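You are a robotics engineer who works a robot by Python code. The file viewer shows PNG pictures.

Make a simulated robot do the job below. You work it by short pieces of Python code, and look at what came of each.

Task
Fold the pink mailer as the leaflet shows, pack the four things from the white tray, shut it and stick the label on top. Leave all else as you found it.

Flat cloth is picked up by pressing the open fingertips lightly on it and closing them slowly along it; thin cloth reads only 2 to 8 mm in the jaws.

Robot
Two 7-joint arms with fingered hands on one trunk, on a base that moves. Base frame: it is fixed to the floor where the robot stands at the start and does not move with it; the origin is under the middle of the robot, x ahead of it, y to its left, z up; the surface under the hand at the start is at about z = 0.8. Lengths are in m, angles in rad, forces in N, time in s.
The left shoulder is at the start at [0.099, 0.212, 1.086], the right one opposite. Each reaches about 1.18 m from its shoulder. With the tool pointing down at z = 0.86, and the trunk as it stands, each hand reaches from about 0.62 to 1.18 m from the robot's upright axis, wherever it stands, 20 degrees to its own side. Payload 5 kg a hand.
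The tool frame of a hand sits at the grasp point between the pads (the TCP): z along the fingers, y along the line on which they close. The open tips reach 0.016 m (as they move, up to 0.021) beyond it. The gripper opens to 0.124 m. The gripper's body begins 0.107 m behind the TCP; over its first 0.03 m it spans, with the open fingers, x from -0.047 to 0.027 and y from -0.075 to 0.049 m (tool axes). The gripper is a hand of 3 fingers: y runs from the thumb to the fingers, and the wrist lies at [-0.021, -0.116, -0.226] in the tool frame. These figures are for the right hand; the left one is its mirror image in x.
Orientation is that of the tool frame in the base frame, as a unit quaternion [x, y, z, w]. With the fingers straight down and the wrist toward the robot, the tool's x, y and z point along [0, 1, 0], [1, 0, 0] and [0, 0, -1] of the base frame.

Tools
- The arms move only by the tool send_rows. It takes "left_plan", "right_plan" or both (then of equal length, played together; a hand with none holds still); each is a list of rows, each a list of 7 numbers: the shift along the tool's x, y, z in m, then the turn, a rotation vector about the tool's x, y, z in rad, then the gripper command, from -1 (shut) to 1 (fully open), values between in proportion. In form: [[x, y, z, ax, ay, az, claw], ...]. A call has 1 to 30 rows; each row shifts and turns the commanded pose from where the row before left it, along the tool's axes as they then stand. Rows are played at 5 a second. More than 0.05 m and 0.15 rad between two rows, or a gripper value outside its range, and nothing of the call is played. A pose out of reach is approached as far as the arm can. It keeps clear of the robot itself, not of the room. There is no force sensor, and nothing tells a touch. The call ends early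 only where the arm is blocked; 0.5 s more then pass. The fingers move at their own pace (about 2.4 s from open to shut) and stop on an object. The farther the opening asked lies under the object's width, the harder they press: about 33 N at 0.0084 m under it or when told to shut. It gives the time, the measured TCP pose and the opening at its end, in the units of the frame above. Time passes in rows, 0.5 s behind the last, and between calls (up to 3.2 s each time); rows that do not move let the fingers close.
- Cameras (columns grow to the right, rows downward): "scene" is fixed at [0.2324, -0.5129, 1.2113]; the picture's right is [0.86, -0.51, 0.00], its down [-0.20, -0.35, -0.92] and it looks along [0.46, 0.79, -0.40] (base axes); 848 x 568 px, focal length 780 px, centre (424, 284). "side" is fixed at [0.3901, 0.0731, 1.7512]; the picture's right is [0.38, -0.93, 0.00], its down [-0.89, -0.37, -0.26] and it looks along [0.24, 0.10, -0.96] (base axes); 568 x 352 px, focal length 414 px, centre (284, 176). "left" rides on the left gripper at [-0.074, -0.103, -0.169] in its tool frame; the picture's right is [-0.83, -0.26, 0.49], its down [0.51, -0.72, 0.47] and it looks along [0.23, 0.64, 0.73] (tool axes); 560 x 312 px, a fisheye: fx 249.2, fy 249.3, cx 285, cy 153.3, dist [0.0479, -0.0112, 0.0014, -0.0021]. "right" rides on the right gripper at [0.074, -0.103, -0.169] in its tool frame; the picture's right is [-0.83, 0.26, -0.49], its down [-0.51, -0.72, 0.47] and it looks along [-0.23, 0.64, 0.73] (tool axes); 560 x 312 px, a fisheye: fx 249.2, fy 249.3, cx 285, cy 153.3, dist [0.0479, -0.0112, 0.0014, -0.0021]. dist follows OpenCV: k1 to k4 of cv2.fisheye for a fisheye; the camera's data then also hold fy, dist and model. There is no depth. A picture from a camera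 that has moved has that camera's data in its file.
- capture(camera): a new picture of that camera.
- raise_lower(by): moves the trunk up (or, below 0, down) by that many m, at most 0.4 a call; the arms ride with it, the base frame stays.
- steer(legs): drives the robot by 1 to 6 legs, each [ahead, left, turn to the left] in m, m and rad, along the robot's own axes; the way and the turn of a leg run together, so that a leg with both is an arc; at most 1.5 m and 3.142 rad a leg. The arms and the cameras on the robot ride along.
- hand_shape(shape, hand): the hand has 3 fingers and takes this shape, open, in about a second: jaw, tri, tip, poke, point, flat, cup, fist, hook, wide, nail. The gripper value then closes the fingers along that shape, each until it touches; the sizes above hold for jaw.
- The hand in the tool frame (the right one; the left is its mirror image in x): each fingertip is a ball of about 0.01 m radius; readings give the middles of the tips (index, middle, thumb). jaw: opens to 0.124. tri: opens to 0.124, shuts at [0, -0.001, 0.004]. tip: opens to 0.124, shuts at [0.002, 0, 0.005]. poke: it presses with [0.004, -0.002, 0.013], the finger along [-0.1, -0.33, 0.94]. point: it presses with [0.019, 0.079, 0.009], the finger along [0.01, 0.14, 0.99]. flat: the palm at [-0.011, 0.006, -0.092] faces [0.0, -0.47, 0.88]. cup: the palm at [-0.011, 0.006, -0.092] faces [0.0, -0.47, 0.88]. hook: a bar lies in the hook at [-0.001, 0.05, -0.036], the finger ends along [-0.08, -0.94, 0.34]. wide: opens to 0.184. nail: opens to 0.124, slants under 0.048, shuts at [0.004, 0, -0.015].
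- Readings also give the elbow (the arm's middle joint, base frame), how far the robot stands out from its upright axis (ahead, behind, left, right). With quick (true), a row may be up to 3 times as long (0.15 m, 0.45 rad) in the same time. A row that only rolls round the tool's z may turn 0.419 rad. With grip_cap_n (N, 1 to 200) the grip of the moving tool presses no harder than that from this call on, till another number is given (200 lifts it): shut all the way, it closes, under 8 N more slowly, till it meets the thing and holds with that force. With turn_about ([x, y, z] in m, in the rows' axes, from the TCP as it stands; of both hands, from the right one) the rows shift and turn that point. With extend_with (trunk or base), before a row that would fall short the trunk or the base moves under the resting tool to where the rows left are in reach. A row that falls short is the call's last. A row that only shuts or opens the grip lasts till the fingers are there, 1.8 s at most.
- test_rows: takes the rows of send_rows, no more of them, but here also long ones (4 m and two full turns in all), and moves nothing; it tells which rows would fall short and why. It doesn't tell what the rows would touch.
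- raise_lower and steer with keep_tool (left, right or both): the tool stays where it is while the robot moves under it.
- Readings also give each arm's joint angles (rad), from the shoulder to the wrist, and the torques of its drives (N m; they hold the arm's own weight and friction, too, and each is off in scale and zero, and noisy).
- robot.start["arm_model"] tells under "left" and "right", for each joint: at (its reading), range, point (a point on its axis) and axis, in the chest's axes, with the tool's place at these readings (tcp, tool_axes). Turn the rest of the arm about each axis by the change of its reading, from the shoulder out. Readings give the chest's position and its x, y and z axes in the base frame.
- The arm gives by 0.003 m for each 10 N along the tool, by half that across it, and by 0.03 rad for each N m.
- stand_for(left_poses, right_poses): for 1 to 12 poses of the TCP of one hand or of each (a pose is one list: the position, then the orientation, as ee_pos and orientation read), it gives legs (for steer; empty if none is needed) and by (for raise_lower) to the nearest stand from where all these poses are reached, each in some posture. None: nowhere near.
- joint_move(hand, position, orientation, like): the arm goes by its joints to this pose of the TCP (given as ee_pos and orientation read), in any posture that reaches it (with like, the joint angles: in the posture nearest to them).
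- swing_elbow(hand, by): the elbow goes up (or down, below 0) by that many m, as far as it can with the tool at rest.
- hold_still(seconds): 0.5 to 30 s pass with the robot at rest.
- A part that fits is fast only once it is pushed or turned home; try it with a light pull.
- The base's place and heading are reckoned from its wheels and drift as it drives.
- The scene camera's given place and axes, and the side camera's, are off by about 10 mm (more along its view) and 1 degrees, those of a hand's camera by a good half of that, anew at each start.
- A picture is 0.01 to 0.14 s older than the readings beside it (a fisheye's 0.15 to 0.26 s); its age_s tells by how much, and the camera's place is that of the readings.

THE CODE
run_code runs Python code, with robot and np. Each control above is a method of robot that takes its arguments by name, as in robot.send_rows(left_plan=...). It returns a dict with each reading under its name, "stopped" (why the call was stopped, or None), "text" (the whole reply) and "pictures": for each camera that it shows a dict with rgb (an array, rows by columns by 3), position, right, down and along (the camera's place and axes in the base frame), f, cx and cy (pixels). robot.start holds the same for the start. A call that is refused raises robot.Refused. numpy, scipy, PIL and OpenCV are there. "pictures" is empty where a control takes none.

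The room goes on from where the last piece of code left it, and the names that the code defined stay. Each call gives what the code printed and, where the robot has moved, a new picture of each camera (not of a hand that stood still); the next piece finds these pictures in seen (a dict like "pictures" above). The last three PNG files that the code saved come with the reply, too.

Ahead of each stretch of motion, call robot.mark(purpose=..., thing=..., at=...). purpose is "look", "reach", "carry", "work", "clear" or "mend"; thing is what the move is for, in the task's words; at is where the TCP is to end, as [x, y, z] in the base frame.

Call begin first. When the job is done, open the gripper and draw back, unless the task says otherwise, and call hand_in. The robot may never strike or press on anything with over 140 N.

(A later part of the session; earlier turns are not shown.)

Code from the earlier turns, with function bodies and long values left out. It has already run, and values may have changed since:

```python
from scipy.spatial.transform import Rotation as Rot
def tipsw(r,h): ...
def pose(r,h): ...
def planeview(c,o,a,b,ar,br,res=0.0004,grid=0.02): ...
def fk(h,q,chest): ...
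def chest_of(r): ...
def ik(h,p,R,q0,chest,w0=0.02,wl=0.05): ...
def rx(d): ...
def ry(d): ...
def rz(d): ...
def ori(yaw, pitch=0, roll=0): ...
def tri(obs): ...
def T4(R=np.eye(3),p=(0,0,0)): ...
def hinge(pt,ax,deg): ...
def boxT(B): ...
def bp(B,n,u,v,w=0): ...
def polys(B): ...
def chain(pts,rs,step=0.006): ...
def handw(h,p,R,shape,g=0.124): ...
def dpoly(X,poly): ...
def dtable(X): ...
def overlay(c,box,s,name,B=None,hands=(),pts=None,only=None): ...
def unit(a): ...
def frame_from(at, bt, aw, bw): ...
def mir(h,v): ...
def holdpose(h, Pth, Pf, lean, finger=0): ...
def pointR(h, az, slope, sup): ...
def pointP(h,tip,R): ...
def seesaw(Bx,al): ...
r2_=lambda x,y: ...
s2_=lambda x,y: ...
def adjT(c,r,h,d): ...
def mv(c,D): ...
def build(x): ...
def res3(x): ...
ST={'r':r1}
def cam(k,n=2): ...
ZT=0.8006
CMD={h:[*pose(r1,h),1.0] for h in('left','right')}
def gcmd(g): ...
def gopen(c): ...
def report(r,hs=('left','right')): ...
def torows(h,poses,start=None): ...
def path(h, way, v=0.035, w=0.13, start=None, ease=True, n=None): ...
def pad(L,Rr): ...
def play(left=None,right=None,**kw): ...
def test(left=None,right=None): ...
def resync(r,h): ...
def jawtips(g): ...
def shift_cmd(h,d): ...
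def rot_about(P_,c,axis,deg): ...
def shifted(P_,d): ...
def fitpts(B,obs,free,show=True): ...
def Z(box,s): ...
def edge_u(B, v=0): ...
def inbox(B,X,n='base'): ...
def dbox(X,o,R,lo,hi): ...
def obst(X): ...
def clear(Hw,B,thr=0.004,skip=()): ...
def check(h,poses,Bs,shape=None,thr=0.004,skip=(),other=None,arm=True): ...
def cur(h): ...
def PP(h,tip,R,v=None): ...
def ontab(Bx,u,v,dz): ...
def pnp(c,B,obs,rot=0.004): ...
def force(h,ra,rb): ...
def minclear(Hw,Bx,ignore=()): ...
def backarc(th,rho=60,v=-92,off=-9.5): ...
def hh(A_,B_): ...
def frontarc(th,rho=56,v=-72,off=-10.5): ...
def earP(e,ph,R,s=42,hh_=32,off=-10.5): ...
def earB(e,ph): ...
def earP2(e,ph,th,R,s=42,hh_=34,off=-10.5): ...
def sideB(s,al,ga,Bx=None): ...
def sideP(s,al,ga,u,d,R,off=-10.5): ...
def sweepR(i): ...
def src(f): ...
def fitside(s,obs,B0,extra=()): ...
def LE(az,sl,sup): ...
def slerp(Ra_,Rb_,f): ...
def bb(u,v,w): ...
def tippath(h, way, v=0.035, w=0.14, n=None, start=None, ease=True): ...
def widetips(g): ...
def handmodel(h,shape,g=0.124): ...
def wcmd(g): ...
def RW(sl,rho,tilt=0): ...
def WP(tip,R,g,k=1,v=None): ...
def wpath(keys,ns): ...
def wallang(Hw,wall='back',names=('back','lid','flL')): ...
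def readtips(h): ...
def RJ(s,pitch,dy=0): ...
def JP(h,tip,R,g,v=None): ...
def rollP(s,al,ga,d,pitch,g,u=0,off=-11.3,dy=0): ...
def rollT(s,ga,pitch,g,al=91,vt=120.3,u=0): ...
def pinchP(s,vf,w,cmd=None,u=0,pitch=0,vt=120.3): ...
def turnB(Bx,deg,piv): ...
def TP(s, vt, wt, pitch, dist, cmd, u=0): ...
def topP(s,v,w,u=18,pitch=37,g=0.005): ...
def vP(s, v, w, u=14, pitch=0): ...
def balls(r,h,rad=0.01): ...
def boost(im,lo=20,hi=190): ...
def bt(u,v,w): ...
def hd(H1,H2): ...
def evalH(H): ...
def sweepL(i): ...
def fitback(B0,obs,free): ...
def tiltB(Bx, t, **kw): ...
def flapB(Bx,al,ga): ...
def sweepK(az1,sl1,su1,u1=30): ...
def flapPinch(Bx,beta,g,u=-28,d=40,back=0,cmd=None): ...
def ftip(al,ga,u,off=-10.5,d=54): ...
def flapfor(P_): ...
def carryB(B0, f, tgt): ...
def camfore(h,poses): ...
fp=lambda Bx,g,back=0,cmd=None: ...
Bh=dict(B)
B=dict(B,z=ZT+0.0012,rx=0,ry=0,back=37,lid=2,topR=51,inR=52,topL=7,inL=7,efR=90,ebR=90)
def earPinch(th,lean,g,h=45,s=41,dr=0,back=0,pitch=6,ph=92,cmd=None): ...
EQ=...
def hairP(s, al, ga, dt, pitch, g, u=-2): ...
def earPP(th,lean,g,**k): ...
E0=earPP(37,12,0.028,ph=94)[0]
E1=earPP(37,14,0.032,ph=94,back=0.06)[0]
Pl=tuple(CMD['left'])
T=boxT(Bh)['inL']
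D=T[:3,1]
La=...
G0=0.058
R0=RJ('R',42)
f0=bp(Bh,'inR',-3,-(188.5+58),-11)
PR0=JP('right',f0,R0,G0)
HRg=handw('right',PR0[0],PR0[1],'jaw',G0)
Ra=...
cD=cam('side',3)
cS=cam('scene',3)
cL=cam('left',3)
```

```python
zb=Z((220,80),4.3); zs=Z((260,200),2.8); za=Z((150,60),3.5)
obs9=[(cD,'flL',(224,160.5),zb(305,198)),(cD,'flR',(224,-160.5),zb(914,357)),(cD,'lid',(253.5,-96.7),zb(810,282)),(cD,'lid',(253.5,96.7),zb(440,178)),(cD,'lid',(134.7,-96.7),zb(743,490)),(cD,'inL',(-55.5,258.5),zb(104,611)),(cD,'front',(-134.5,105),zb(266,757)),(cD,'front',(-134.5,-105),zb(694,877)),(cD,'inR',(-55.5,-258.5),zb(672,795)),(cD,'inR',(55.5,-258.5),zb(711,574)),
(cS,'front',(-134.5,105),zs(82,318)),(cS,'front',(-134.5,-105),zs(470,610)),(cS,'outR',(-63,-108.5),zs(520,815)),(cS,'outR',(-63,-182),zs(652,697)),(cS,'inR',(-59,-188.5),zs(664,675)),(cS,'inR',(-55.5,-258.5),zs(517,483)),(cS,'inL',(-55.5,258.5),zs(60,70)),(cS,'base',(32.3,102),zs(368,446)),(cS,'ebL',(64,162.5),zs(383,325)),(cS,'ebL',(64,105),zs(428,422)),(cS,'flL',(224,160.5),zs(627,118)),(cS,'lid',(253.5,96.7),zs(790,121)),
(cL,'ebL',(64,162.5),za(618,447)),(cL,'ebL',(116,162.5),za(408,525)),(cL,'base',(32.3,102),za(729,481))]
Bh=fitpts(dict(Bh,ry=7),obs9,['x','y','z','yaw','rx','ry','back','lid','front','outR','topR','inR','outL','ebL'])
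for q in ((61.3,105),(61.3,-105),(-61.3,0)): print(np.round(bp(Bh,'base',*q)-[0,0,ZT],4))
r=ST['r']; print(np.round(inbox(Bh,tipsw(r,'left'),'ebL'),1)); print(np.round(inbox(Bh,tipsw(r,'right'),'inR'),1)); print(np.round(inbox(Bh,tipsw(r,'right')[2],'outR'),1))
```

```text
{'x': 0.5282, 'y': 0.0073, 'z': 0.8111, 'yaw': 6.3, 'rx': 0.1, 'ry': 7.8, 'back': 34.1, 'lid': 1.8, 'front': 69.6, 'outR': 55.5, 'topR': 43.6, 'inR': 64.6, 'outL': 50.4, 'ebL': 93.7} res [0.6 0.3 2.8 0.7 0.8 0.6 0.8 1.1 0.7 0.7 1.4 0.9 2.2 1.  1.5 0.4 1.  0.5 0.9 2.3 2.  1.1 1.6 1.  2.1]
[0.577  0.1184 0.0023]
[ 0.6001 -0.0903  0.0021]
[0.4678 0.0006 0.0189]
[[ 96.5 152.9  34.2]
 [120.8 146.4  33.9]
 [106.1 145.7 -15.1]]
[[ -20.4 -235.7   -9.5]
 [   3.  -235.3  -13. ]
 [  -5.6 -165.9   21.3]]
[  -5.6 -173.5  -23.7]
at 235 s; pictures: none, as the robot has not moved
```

```python
e=bp(Bh,'base',61.3,0); o=e-rz(Bh['yaw'])@np.array([0.0613,0,0])
B=dict(Bh,x=o[0],y=o[1],z=ZT+0.0012,rx=0,ry=0,back=91,lid=1,efR=88,ebR=88)
Ec=[earPP(26.5,11,g,ph=93.5)[0] for g in (0.018,0.006,0.0,0.0,0.0,0.0)]
EQ=[earPP(th,ln,0.0,dr=dr,ph=ph) for th,ln,dr,ph in ((28,11,0.003,93.5),(34,12,0.005,93),(43,14,0.006,93),(53,17,0.006,92),(63,20,0.006,91),(73,23,0.006,90),(82,26,0.006,90),(88,28,0.006,90),(92,29,0.006,90))]
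print(np.round((Ec[0][0]-CMD['left'][0])*1000,1))
check('left',[q[0] for q in EQ],[q[1] for q in EQ],thr=0.008,skip=('ebL',)); HRg=handw('right',*pose(r,'right'),'jaw',0.057)
print([ (th,clear(HRg,dict(B,back=th),0.02,skip=('inR','outR','topR'))) for th in (70,92)])
robot.mark(purpose='work',thing='back wall of the pink mailer (raise it)',at=EQ[-1][0][0].tolist())
r0=ST['r']
r=play(left=Ec+[q[0] for q in EQ],grip_cap_n=200); print(force('left',r0,r),np.round(inbox(B,tipsw(r,'left')),1))
cD=cam('side',3); cS=cam('scene',3); cR=cam('right',3); cL=cam('left',3)
overlay(cD,(220,130,450,320),4.6,'b.png',B); overlay(cL,(150,0,500,280),3,'a.png',B); overlay(cS,(260,200,640,540),2.8,'c.png',B)
```

```text
[-0.9 11.2 -3. ]
left 9 {'thumb/outL': (6.9, 8)}
   q range [ 1.6   0.61 -0.84  1.46  1.28 -1.35 -0.87] [ 1.75  0.77 -0.84  1.86  1.52 -1.1  -0.79]
[(70, {'middle/ebR': 19.6}), (92, {})]
left p [0.5348 0.1137 0.8582] err mm [ 0.7 -0.2 14.7] deg [-0.4 -1.3  0.2] w 0.0045 q [ 1.6   0.77 -0.83  1.86  1.27 -1.1  -0.79] tq [16.54, 10.91, 5.08, 2.13, 0.3, -3.25, 0.41]
t 239.5 stopped None chest [-0.1951, -0.0003, 1.0984]
[-1.2  0.1 29.3] [[ 18.2  94.9  51.4]
 [ 32.3  94.6  62.1]
 [ 21.7 111.8  57. ]]
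at 240 s; pictures: scene, left, side, b.png, a.png, c.png
```

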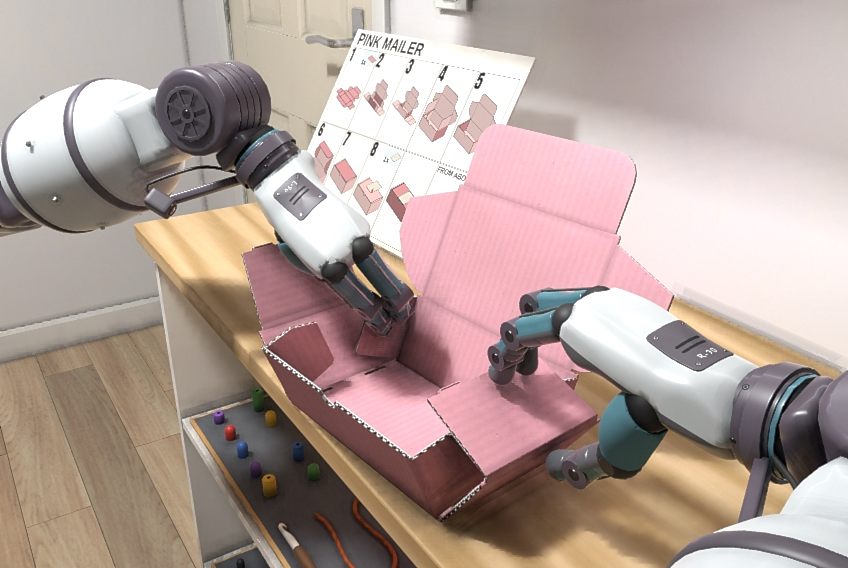

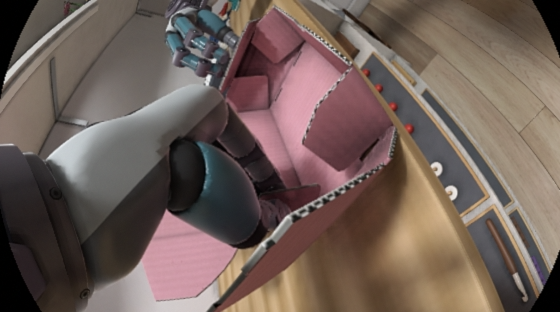

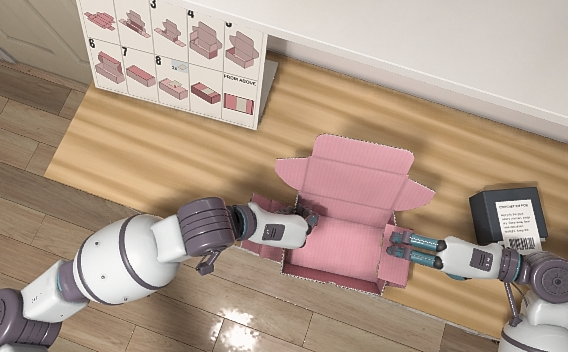

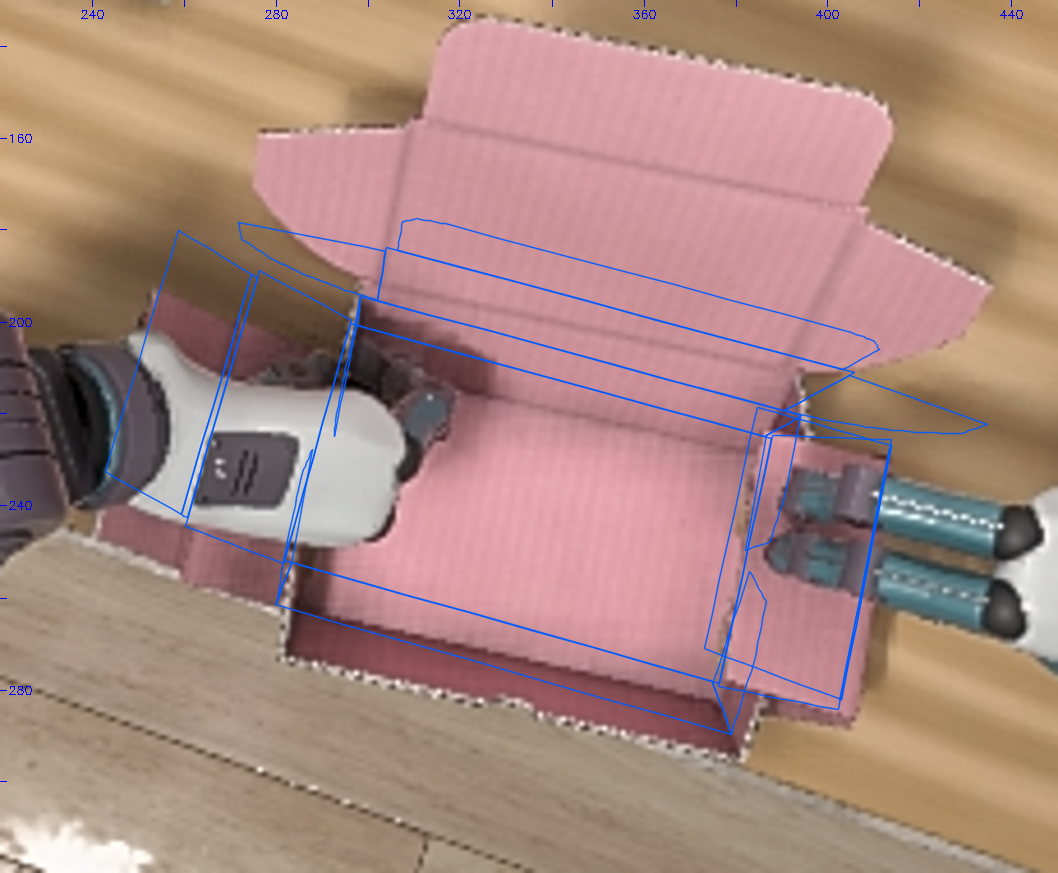

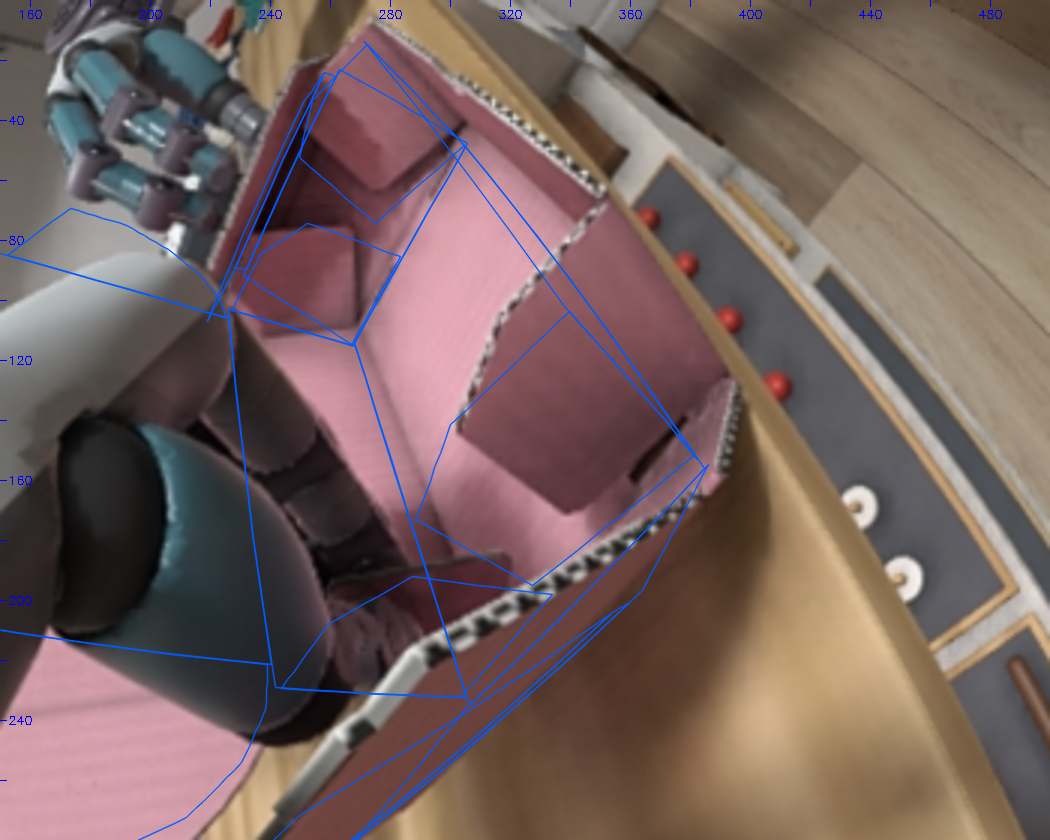

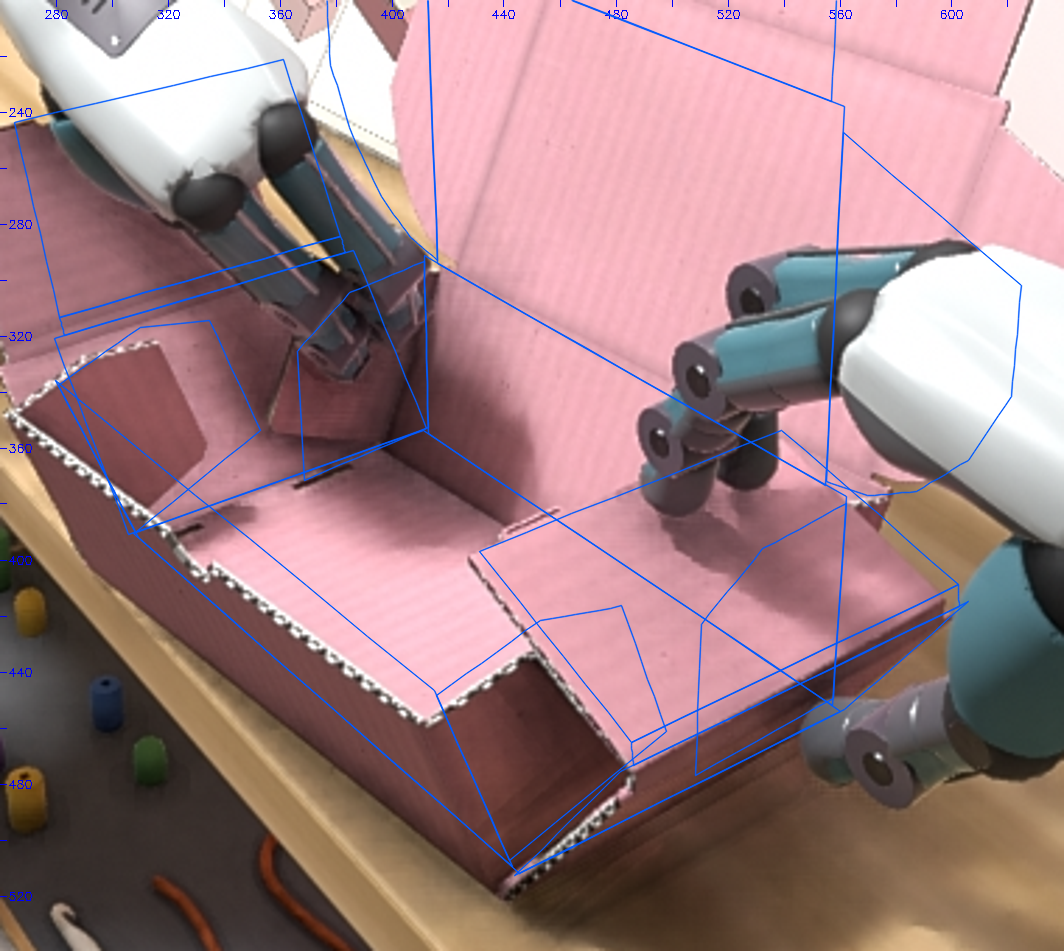

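```python
zb=Z((220,130),4.6); zs=Z((260,200),2.8); za=Z((150,0),3)
obs10=[(cD,'flL',(224,160.5),zb(259,131)),(cD,'flR',(224,-160.5),zb(992,288)),(cD,'lid',(253.5,-96.7),zb(866,208)),(cD,'lid',(253.5,96.7),zb(410,120)),(cD,'back',(134.7,-105),zb(802,372)),(cD,'front',(-134.5,105),zb(284,657)),(cD,'front',(-134.5,-105),zb(742,757)),(cD,'inR',(-55.5,-258.5),zb(727,680)),(cD,'outR',(-63,-182),zb(853,725)),
(cS,'front',(-134.5,105),zs(10,416)),(cS,'front',(-134.5,-105),zs(428,722)),(cS,'outR',(-63,-108.5),zs(503,895)),(cS,'inR',(-59,-188.5),zs(630,770)),(cS,'inR',(-55.5,-258.5),zs(470,560)),(cS,'base',(32.3,102),zs(323,477)),(cS,'ebL',(64,162.5),zs(268,432)),(cS,'ebL',(64,105),zs(388,443)),(cS,'back',(134.7,105),zs(436,262)),(cS,'lid',(253.5,-96.7),zs(1008,103)),(cS,'front',(-61.3,105),zs(88,565))]
B=fitpts(B,obs10,['x','y','yaw','back','lid','front','outR','inR','ebL'])
r=ST['r']; tl=tipsw(r,'left'); print(np.round(inbox(B,tl),1)); print(np.round(inbox(B,tl,'ebL'),1)); print(np.round(inbox(B,tipsw(r,'right'),'inR'),1),np.round(inbox(B,tipsw(r,'right')[2],'outR'),1)); print([round(edge_u(B,v),1) for v in (-105,0,105)])
overlay(cS,(260,200,640,540),2.8,'c.png',B)
```

```text
{'x': 0.5132, 'y': 0.0023, 'yaw': 9.7, 'back': 66.9, 'lid': -1.2, 'front': 69.3, 'outR': 54.5, 'inR': 59.8, 'ebL': 91.4} res [0.2 1.1 0.3 0.9 0.2 0.7 0.9 1.  0.6 2.6 1.7 2.6 0.9 0.4 0.6 1.6 1.6 1.7 1.  1.8]
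[[ 38.8  96.2  51.4]
 [ 52.9  95.   62.1]
 [ 43.3 112.8  57. ]]
[[ 99.7 146.1   7.8]
 [115.1 137.3   9.2]
 [106.7 143.7  -8.7]]
[[  -0.1 -245.3  -16.9]
 [  23.4 -242.9  -17.9]
 [   4.8 -171.9    8.2]] [   4.8 -182.6  -13.6]
[np.float64(-87.0), np.float64(-73.8), np.float64(-60.6)]
at 240 s; pictures: c.png
```

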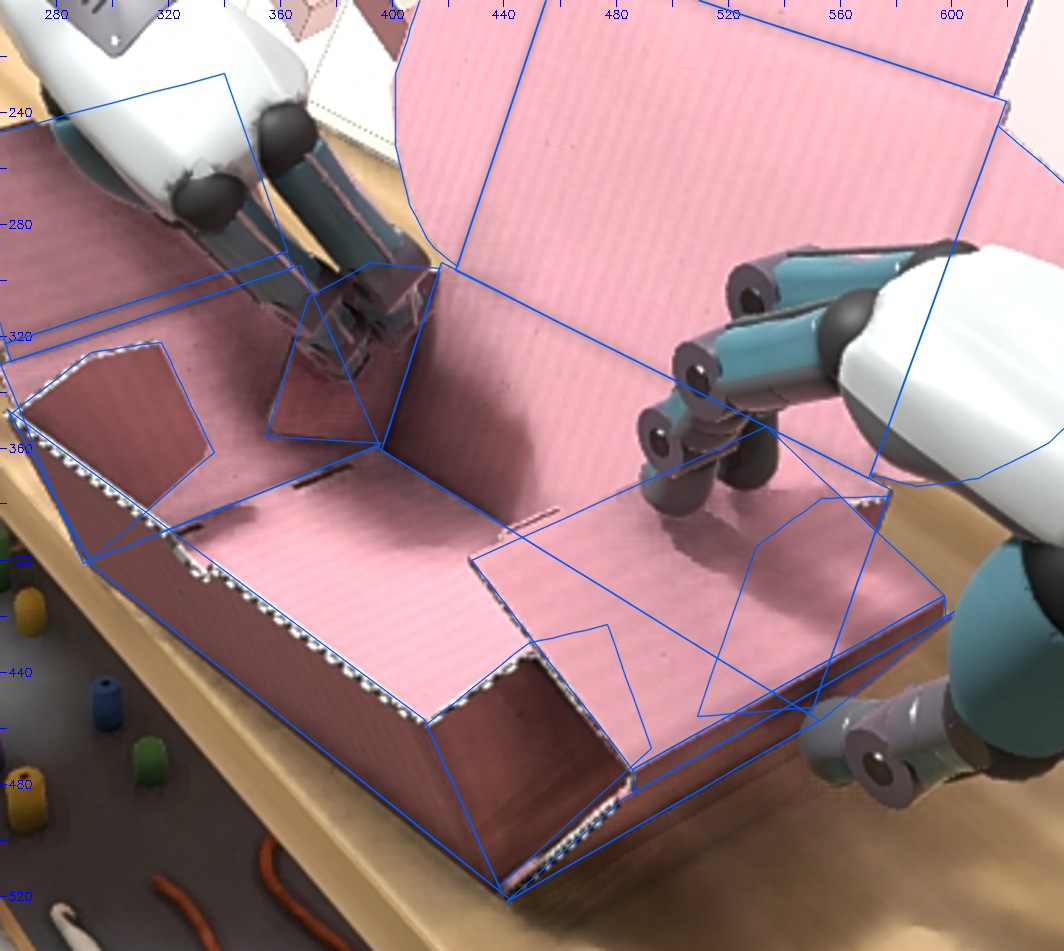

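```python
p,R=pose(r,'left'); c=bb(61.3,105,0); vv=unit(bb(0,100,0)-bb(0,0,0)); uu=unit(bb(100,0,0)-bb(0,0,0)); up=np.array([0,0,1.])
tipc=tl.mean(0); Rc=CMD['left'][1]; offc=Rc.T@(tipc-p)
Lq=[]
for f in (0.15,0.35,0.55,0.75,0.92,1.0):
    t=rot_about((tipc,np.eye(3),0),c,vv,-24*f)[0]; t=t+uu*0.003*f
    R_=rot_about((tipc,Rc,0),c,vv,-19*f)[1]; R_=rz(3.4*f)@R_
    Lq.append((t-R_@offc-up*(0.0147-0.004*f),R_,-1.0))
check('left',[(a+up*0.011,b,g) for a,b,g in Lq[-1:]],dict(B,back=90),thr=0.012,skip=('ebL',)); print(np.round(np.array(torows('left',Lq)),3))
r=play(left=Lq); print(force('left',r0,r),np.round(inbox(B,tipsw(r,'left')),1))
cD=cam('side',3); cS=cam('scene',3); cR=cam('right',3); cL=cam('left',3)
Bx=dict(B,back=90)
overlay(cD,(220,130,450,320),4.6,'b.png',Bx); overlay(cS,(260,200,640,540),2.8,'c.png',Bx)
```

```text
left 1 {'thumb/outL': (7.8, 0), 'thumb/topL': (10.8, 0), 'thumb/inL': (10.5, 0)}
   q range [ 1.45  0.81 -0.81  2.07  0.85 -0.97 -0.69] [ 1.45  0.81 -0.81  2.07  0.85 -0.97 -0.69]
[[-0.002  0.    -0.     0.007  0.05  -0.004 -1.   ]
 [-0.004  0.    -0.001  0.01   0.066 -0.005 -1.   ]
 [-0.004  0.    -0.001  0.011  0.066 -0.004 -1.   ]
 [-0.004  0.    -0.001  0.011  0.066 -0.004 -1.   ]
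 [-0.003  0.    -0.     0.01   0.056 -0.003 -1.   ]
 [-0.002  0.    -0.     0.005  0.026 -0.001 -1.   ]]
left p [0.5136 0.1076 0.8449] err mm [-2.9 -2.7 10.5] deg [-0.1 -1.2 -0.1] w 0.0045 q [ 1.47  0.83 -0.85  2.08  0.83 -0.93 -0.65] tq [17.99, 14.04, 9.8, 0.85, 0.21, -2.52, 0.45]
t 241.3 stopped None chest [-0.1957, -0.0011, 1.0973]
[-8.6 -2.6 22.9] [[ 19.1  93.8  37.9]
 [ 29.   93.1  52.6]
 [ 20.6 110.5  44.7]]
at 241 s; pictures: scene, left, side, b.png, c.png
```

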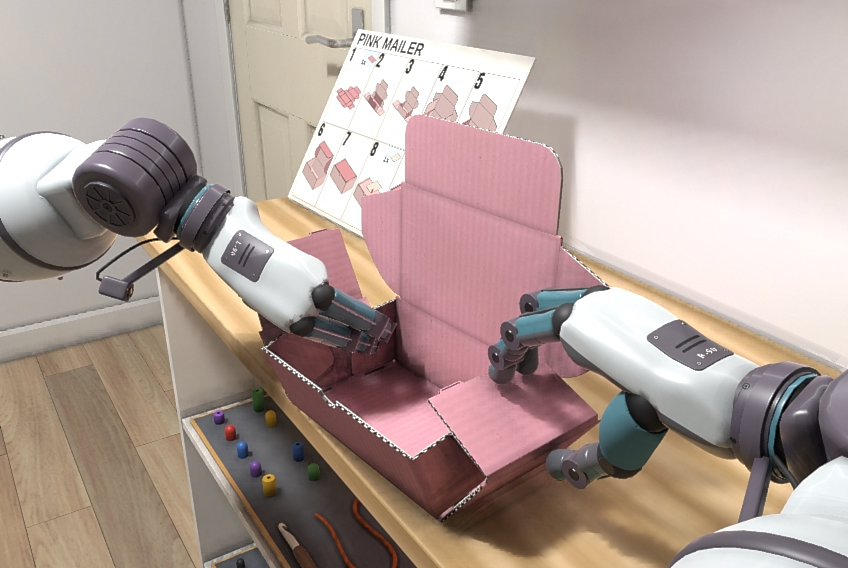

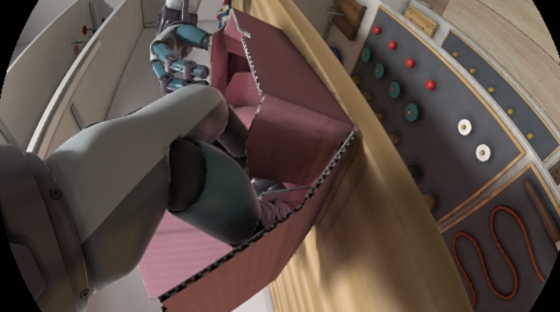

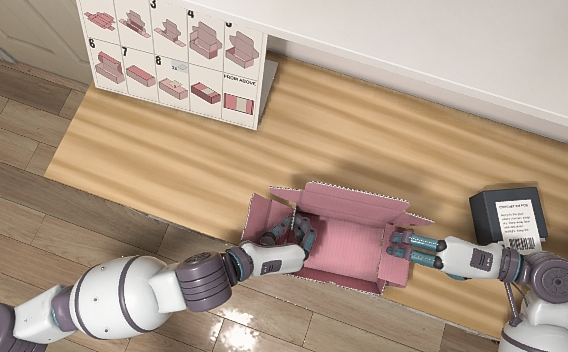

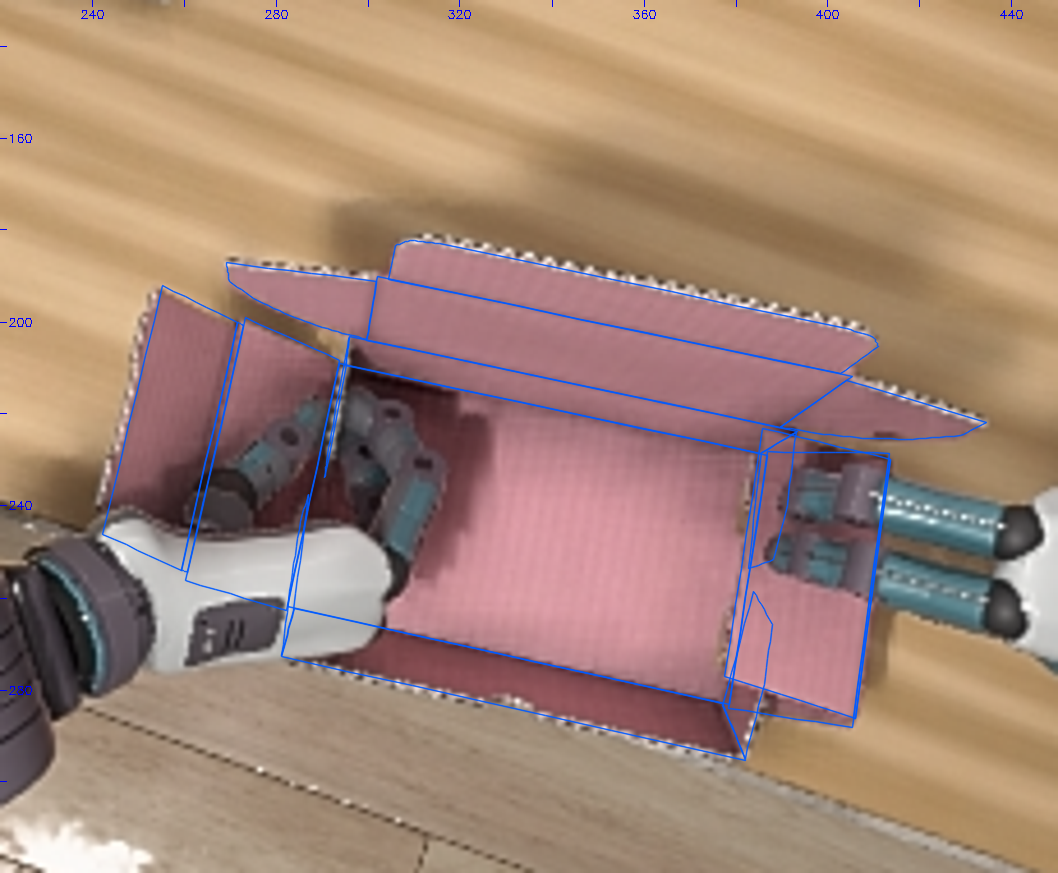

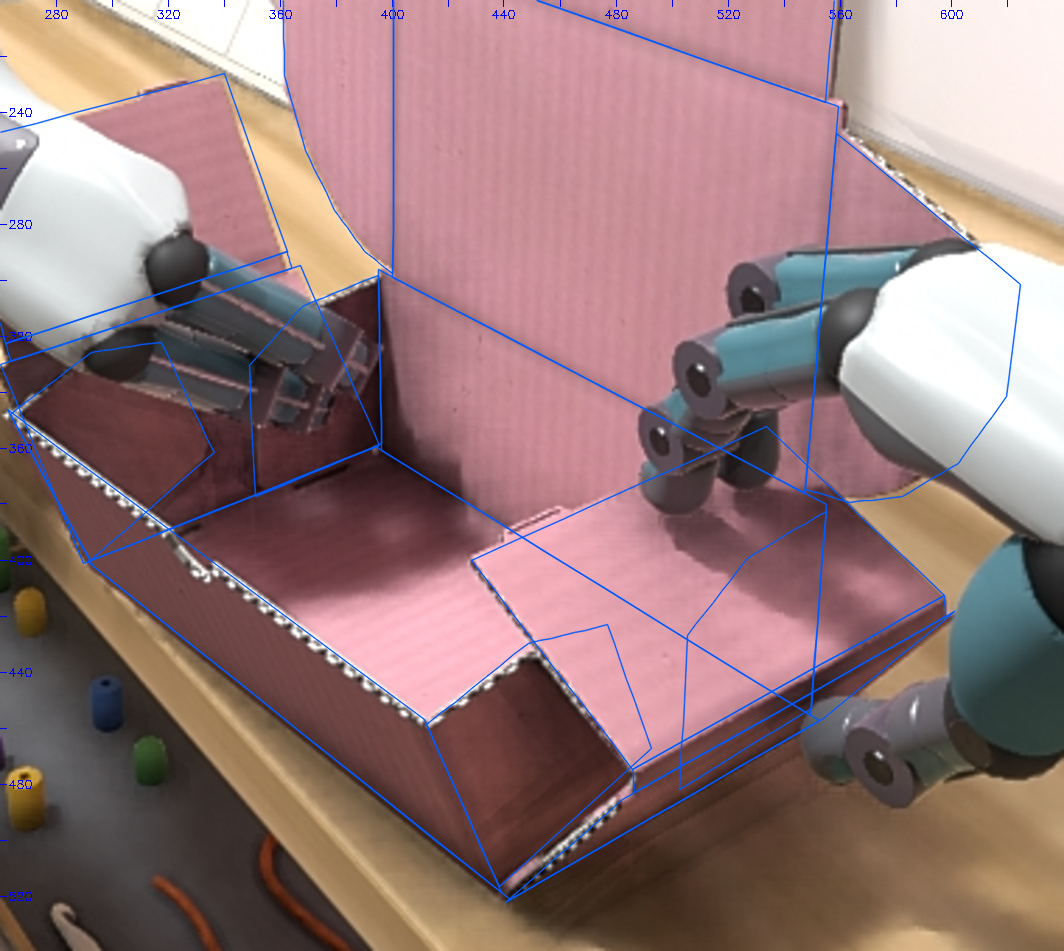

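```python
B.update(back=90,lid=-0.5,ebL=90,ebR=89,efR=88)
def pressP(s,v,w,u,pitch=20,lean=0,g=0.005):
    # the OTHER hand presses the top of side s, coming over the box
    sg=1 if s=='L' else -1; h='right' if sg>0 else 'left'
    R=rz(B['yaw'])@ry(-lean)@rz(-B['yaw'])@RJ('R' if sg>0 else 'L',pitch); return JP(h,bb(u,sg*v,w),R,g)
Bcl=dict(B,outR=90.5,topR=72,inR=107.5,front=83)
for uR,pR,uL,pL,ln in ((18,0,-42,20,0),(18,6,-42,20,8),(18,8,-40,18,10),(20,8,-42,20,12),(14,8,-44,20,10)):
    PR=pinchP('R',90.5,24,u=uR,pitch=pR); HR=handw('right',PR[0],PR[1],'jaw',0.009)
    PL=pressP('R',101,83,uL,pL,ln); HL=handw('left',PL[0],PL[1],'jaw',0.005)
    print(uR,pR,uL,pL,ln,'hands',hd(HR,HL),clear(HR,Bcl,0.01,skip=('inR','outR','efR','ebR')),clear(HL,Bcl,0.01),camfore('left',[PL]),np.round(inbox(B,PL[0]+(jawtips(0.005)*[-1,1,1])@PL[1].T),1).tolist())
```

```text
18 0 -42 20 0 hands 3.4 {'palm/lid': 8.9, 'palm/flR': 4.3} {'index/front': 7.6, 'index/efR': 0.4, 'index/outR': 0.3, 'index/topR': -4.1, 'index/inR': -4.1, 'middle/efR': 1.0, 'middle/outR': 0.2, 'middle/topR': -3.7, 'middle/inR': -3.7} [102] [[-54.0, -100.6, 82.7], [-30.0, -101.4, 83.3], [-46.0, -76.9, 74.7]]
18 6 -42 20 8 hands 11.3 {'palm/lid': 9.8, 'palm/flR': 5.0} {'index/front': 6.9, 'index/efR': -1.1, 'index/outR': -1.0, 'index/topR': -5.8, 'index/inR': -5.8, 'middle/efR': 2.4, 'middle/outR': 1.6, 'middle/topR': -2.0, 'middle/inR': -2.0} [103] [[-53.8, -100.6, 81.1], [-30.2, -101.4, 84.9], [-44.8, -76.9, 74.2]]
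18 8 -40 18 10 hands 10.8 {'palm/lid': 9.8, 'palm/flR': 5.0} {'index/front': 8.6, 'index/efR': -1.5, 'index/outR': -1.3, 'index/topR': -6.2, 'index/inR': -6.2, 'middle/efR': 3.5, 'middle/outR': 2.0, 'middle/topR': -1.6, 'middle/inR': -1.6} [103] [[-51.8, -100.6, 80.7], [-28.2, -101.4, 85.3], [-42.6, -76.6, 74.9]]
20 8 -42 20 12 hands 16.2 {'palm/lid': 7.8, 'palm/flR': 3.0} {'index/front': 6.7, 'index/efR': -1.8, 'index/outR': -1.6, 'index/topR': -6.6, 'index/inR': -6.6, 'middle/efR': 3.0, 'middle/outR': 2.3, 'middle/topR': -1.2, 'middle/inR': -1.2} [104] [[-53.7, -100.6, 80.2], [-30.3, -101.4, 85.8], [-44.2, -76.9, 74.0]]
14 8 -44 20 10 hands 10.7 {'palm/flR': 9.0} {'index/front': 5.0, 'index/efR': -1.4, 'index/outR': -1.3, 'index/topR': -6.2, 'index/inR': -6.2, 'middle/efR': 2.0, 'middle/outR': 2.0, 'middle/topR': -1.6, 'middle/inR': -1.6} [104] [[-55.8, -100.6, 80.7], [-32.2, -101.4, 85.3], [-46.5, -76.9, 74.1]]
at 241 s; pictures: none, as the robot has not moved
```

```python
B.update(topR=45,inR=59)
def hairP(s,al,ga,dt,pitch,g,u=-2):
    sg=1 if s=='L' else -1; Bx=sideB(s,al,ga); R=RJ(s,pitch); t=bp(Bx,'out'+s,u,sg*(108.5+dt),-11.0)
    tt=jawtips(g)[2]; return (t-R@tt,R,gcmd(g)),Bx
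H1=[hairP('R',*a,u=8) for a in ((55,103,68,42,0.061),(62,103,64,38,0.058),(71,103,61,32,0.054),(80,103,57,26,0.051),(87,103,54,22,0.048),(90.5,104,52,19,0.045))]
H2=[rollT('R',ga,p_,0.042,u=13) for ga,p_ in ((113,13),(122,7))]
Q=[q[0] for q in H1+H2]
for q in H1+H2:
    g=gopen(q[0][2]); f=q[0][0]+q[0][1]@jawtips(g)[:2].mean(0); a=inbox(q[1],f,'inR'); print(round(-a[1]-188.5,1),round(a[2],1),np.round(inbox(B,f),1),np.round(inbox(B,q[0][0]+q[0][1]@jawtips(g)[2]),1))
HLn=handw('left',*pose(ST['r'],'left'),'jaw',0.004)
check('right',Q,[q[1] for q in H1+H2],thr=0.008,skip=('inR','outR','topR'),other=HLn); print(np.round(np.array(torows('right',Q)),3))
robot.mark(purpose='work',thing='right side wall of the pink mailer (roll the inner wall in)',at=Q[-1][0].tolist())
r1=ST['r']
r=play(right=Q); print(force('right',r1,r),np.round(inbox(B,tipsw(r,'right')),1))
cD=cam('side',3); cS=cam('scene',3); cR=cam('right',3); cL=cam('left',3)
Bx=H2[-1][1]
overlay(cD,(270,170,450,320),5.6,'b.png',Bx); overlay(cS,(360,300,620,540),4,'c.png',Bx,only=('outR','topR','inR','front','efR'))
```

```text
63.1 -14.5 [ 12.  -95.8 103.5] [   8.  -156.5   49.4]
59.7 -13.4 [ 12.  -86.2  99.3] [   8.  -148.3   51.3]
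55.1 -12.5 [ 12.  -75.5  93.2] [   8.  -138.8   54.1]
51.6 -10.6 [ 12.  -64.9  85.2] [   8.  -129.2   54.2]
47.8 -9.3 [ 12.  -58.7  78.6] [   8.  -122.3   53.4]
45.3 -7.1 [ 12.  -57.1  73. ] [   8.  -119.    52.1]
41.3 -11.3 [ 13.  -59.4  70.5] [   9.  -120.3   56.8]
44.1 -11.3 [ 13.  -58.3  62. ] [   9.  -120.3   54.8]
right 8 {'thumb/ebR': (1.6, 5)}
   q range [ 1.61  0.56 -0.95  1.18  1.83 -1.51 -1.29] [ 1.83  0.57 -0.66  1.36  2.23 -1.47 -1.03]
[[-0.001  0.007  0.005  0.     0.056 -0.063 -0.016]
 [-0.     0.006  0.007  0.07   0.    -0.    -0.065]
 [ 0.     0.007  0.008  0.105 -0.    -0.    -0.129]
 [-0.     0.007  0.009  0.105 -0.     0.    -0.177]
 [ 0.     0.005  0.006  0.07   0.     0.    -0.226]
 [ 0.     0.001  0.004  0.052  0.     0.    -0.274]
 [-0.001 -0.001 -0.002  0.105 -0.     0.    -0.323]
 [ 0.    -0.     0.005  0.105 -0.    -0.    -0.323]]
right p [ 0.535  -0.0861  0.8697] err mm [-2.1 -1.6  4.8] deg [ 0.3 -0.1  0.1] w 0.0389 q [ 1.82  0.56 -0.94  1.36  1.83 -1.51 -1.02] tq [60.95, 5.04, 15.36, 5.54, -0.05, 0.31, -0.08]
t 243.4 stopped None chest [-0.196, -0.0011, 1.0985]
[-2.4  1.   3.9] [[  -0.9  -63.3   67.9]
 [  22.1  -61.4   67.3]
 [   6.2 -117.6   61.1]]
at 243 s; pictures: scene, right, side, b.png, c.png
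```

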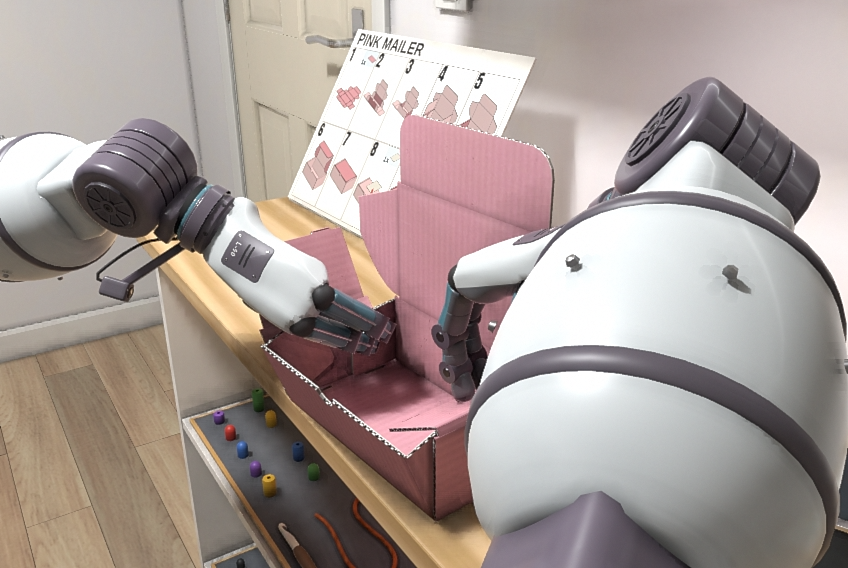

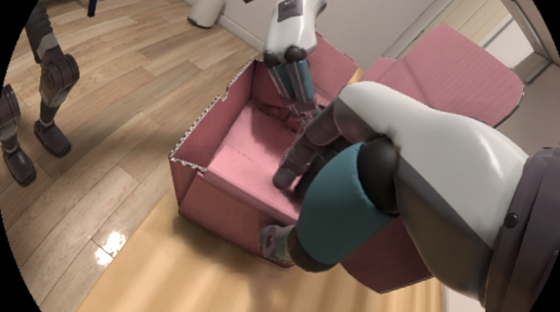

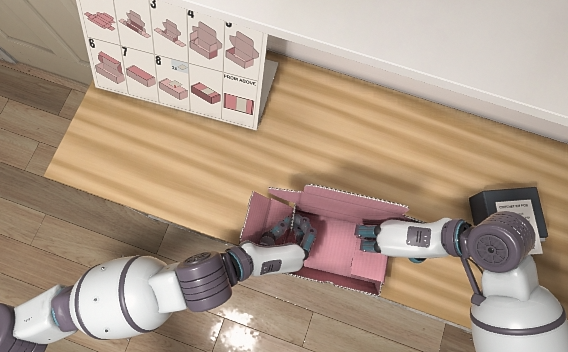

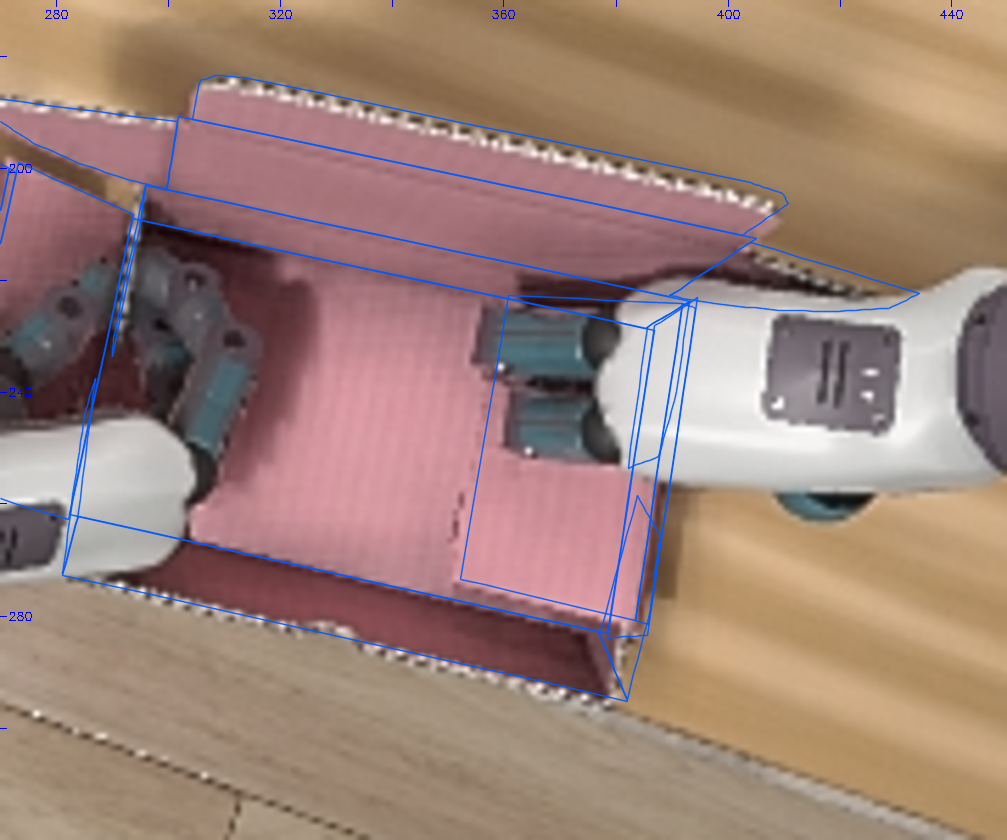

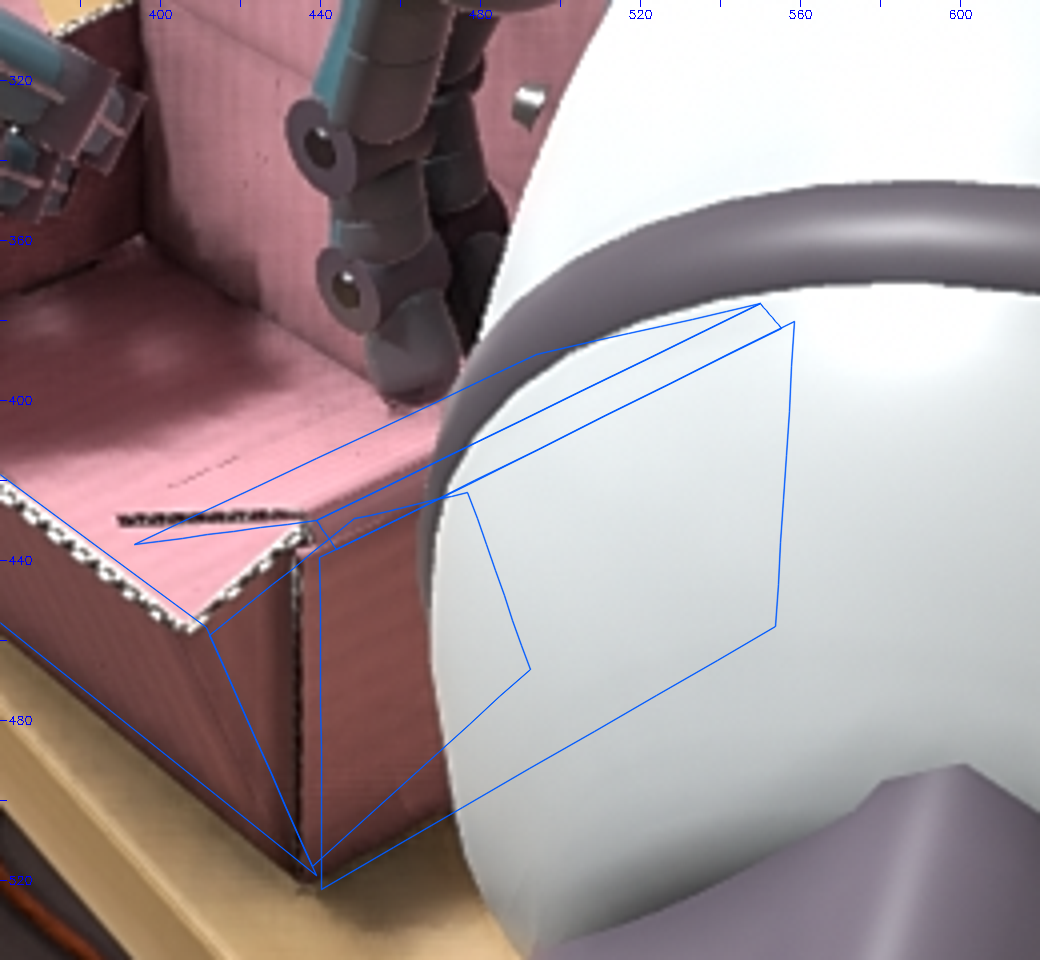

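```python
zb=Z((270,170),5.6); zs=Z((360,300),4)
obs11=[(cD,'front',(-134.5,-105),zb(612,703)),(cD,'inR',(-55.5,-258.5),zb(453,584)),(cD,'back',(134.7,105),zb(143,187)),(cD,'lid',(253.5,96.7),zb(176,122)),
(cS,'front',(-134.5,-105),zs(192,630)),(cS,'outR',(-63,-108.5),zs(303,885)),(cS,'outR',(-63,-182),zs(300,555)),(cS,'inR',(-59,-188.5),zs(303,515)),(cS,'inR',(-55.5,-258.5),zs(120,521)),(cS,'base',(61.3,105),zs(140,240)),(cS,'back',(134.7,105),zs(137,0))]
B=fitpts(dict(B,outR=91),obs11,['x','y','yaw','back','front','outR','topR','inR'])
r=ST['r']; print(np.round(inbox(B,tipsw(r,'right')),1))
overlay(cR,(150,130,330,290),6,'a.png',B,only=('outR','topR','inR','front','efR'))
```

```text
{'x': 0.5116, 'y': 0.0031, 'yaw': 9.1, 'back': 90.7, 'front': 69.5, 'outR': 91.5, 'topR': 37.2, 'inR': 81.6} res [1.7 0.5 0.1 0.4 1.1 1.3 0.3 0.3 0.3 0.9 3.8]
[[   1.2  -64.4   67.9]
 [  24.1  -62.2   67.3]
 [   8.8 -118.6   61.1]]
at 243 s; pictures: a.png
```

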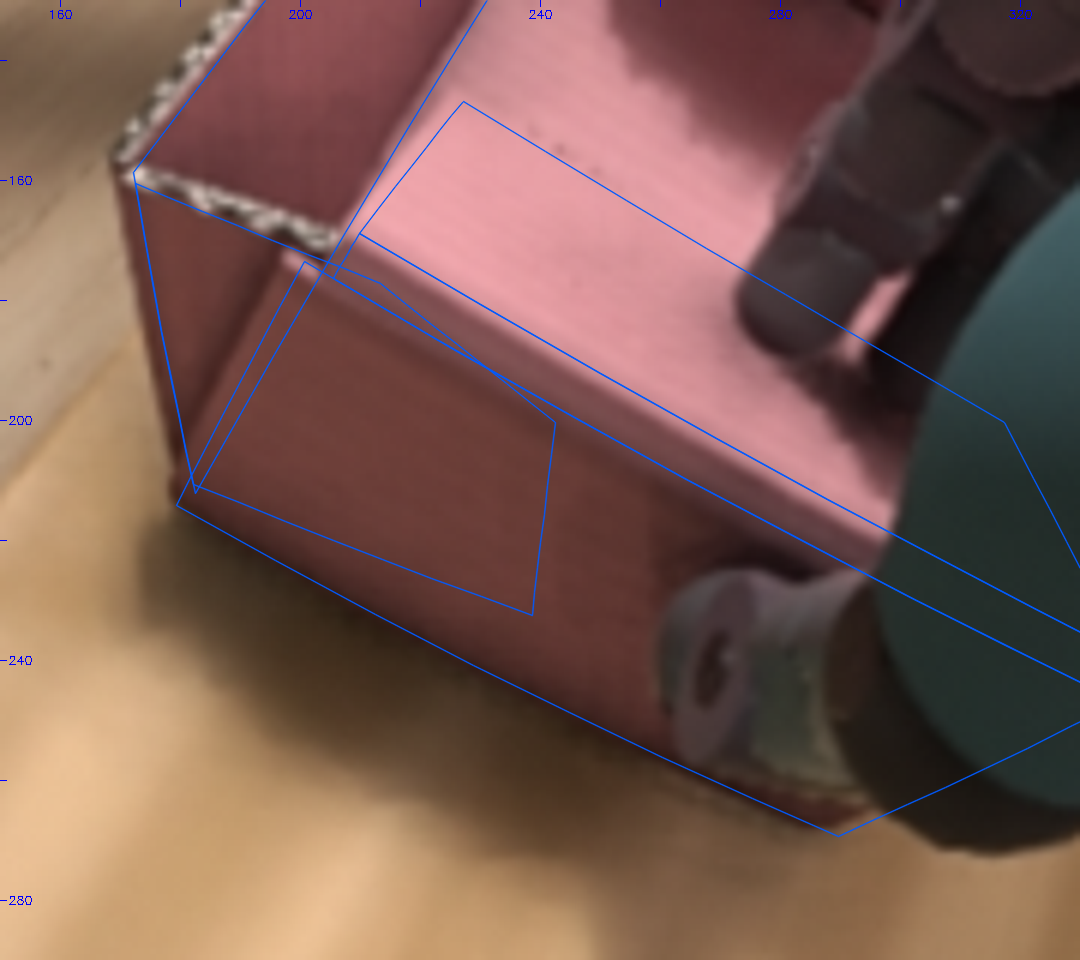

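```python
def tipsP(s,vf,wf,pitch,g,u,cmd=None,lean=0):
    sg=1 if s=='L' else -1; R=rz(B['yaw'])@ry(-lean)@rz(-B['yaw'])@RJ(s,pitch)
    P_=JP('left' if sg>0 else 'right',bb(u,sg*vf,wf),R,g); return (P_[0],P_[1],P_[2] if cmd is None else cmd)
def vfor(pitch,g,vt=118.8): return vt-(20.5+g*1000)*np.cos(np.radians(pitch))
A1=[(73,13,0.033),(79,19,0.026),(83,24,0.019),(84,26,0.014)]
A2=[(79,25,0.012),(73,24,0.010),(67,23,0.009),(62,22,0.008),(58,21,0.008)]
Q=[tipsP('R',vfor(p_,g),w,p_,g,14) for w,p_,g in A1+A2]
print([round(vfor(p_,g),1) for w,p_,g in A1+A2])
r=play(right=Q); print(force('right',r1,r),np.round(inbox(B,tipsw(r,'right')),1))
cD=cam('side',3); cS=cam('scene',3); cR=cam('right',3); cL=cam('left',3)
overlay(cR,(150,130,330,290),6,'a.png',B,only=('outR','topR','inR','front')); overlay(cS,(360,340,580,540),4.8,'c.png',B,only=('outR','topR','inR','front'))
```

```text
[np.float64(66.7), np.float64(74.8), np.float64(82.7), np.float64(87.8), np.float64(89.3), np.float64(90.9), np.float64(91.6), np.float64(92.4), np.float64(92.2)]
right p [ 0.5359 -0.0999  0.8755] err mm [-2.5  1.  16.1] deg [ 1.3 -0.5 -0.1] w 0.0251 q [ 1.72  0.6  -0.81  1.32  2.   -1.46 -1.14] tq [38.5, 9.17, 3.2, 3.54, -2.34, -1.14, -0.36]
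t 245.6 stopped None chest [-0.1965, -0.0003, 1.0979]
[ 2.2 -5.  24. ] [[   0.4  -85.7   78.4]
 [  23.2  -82.4   79.4]
 [   8.  -120.4   64.1]]
at 246 s; pictures: scene, right, side, a.png, c.png
```

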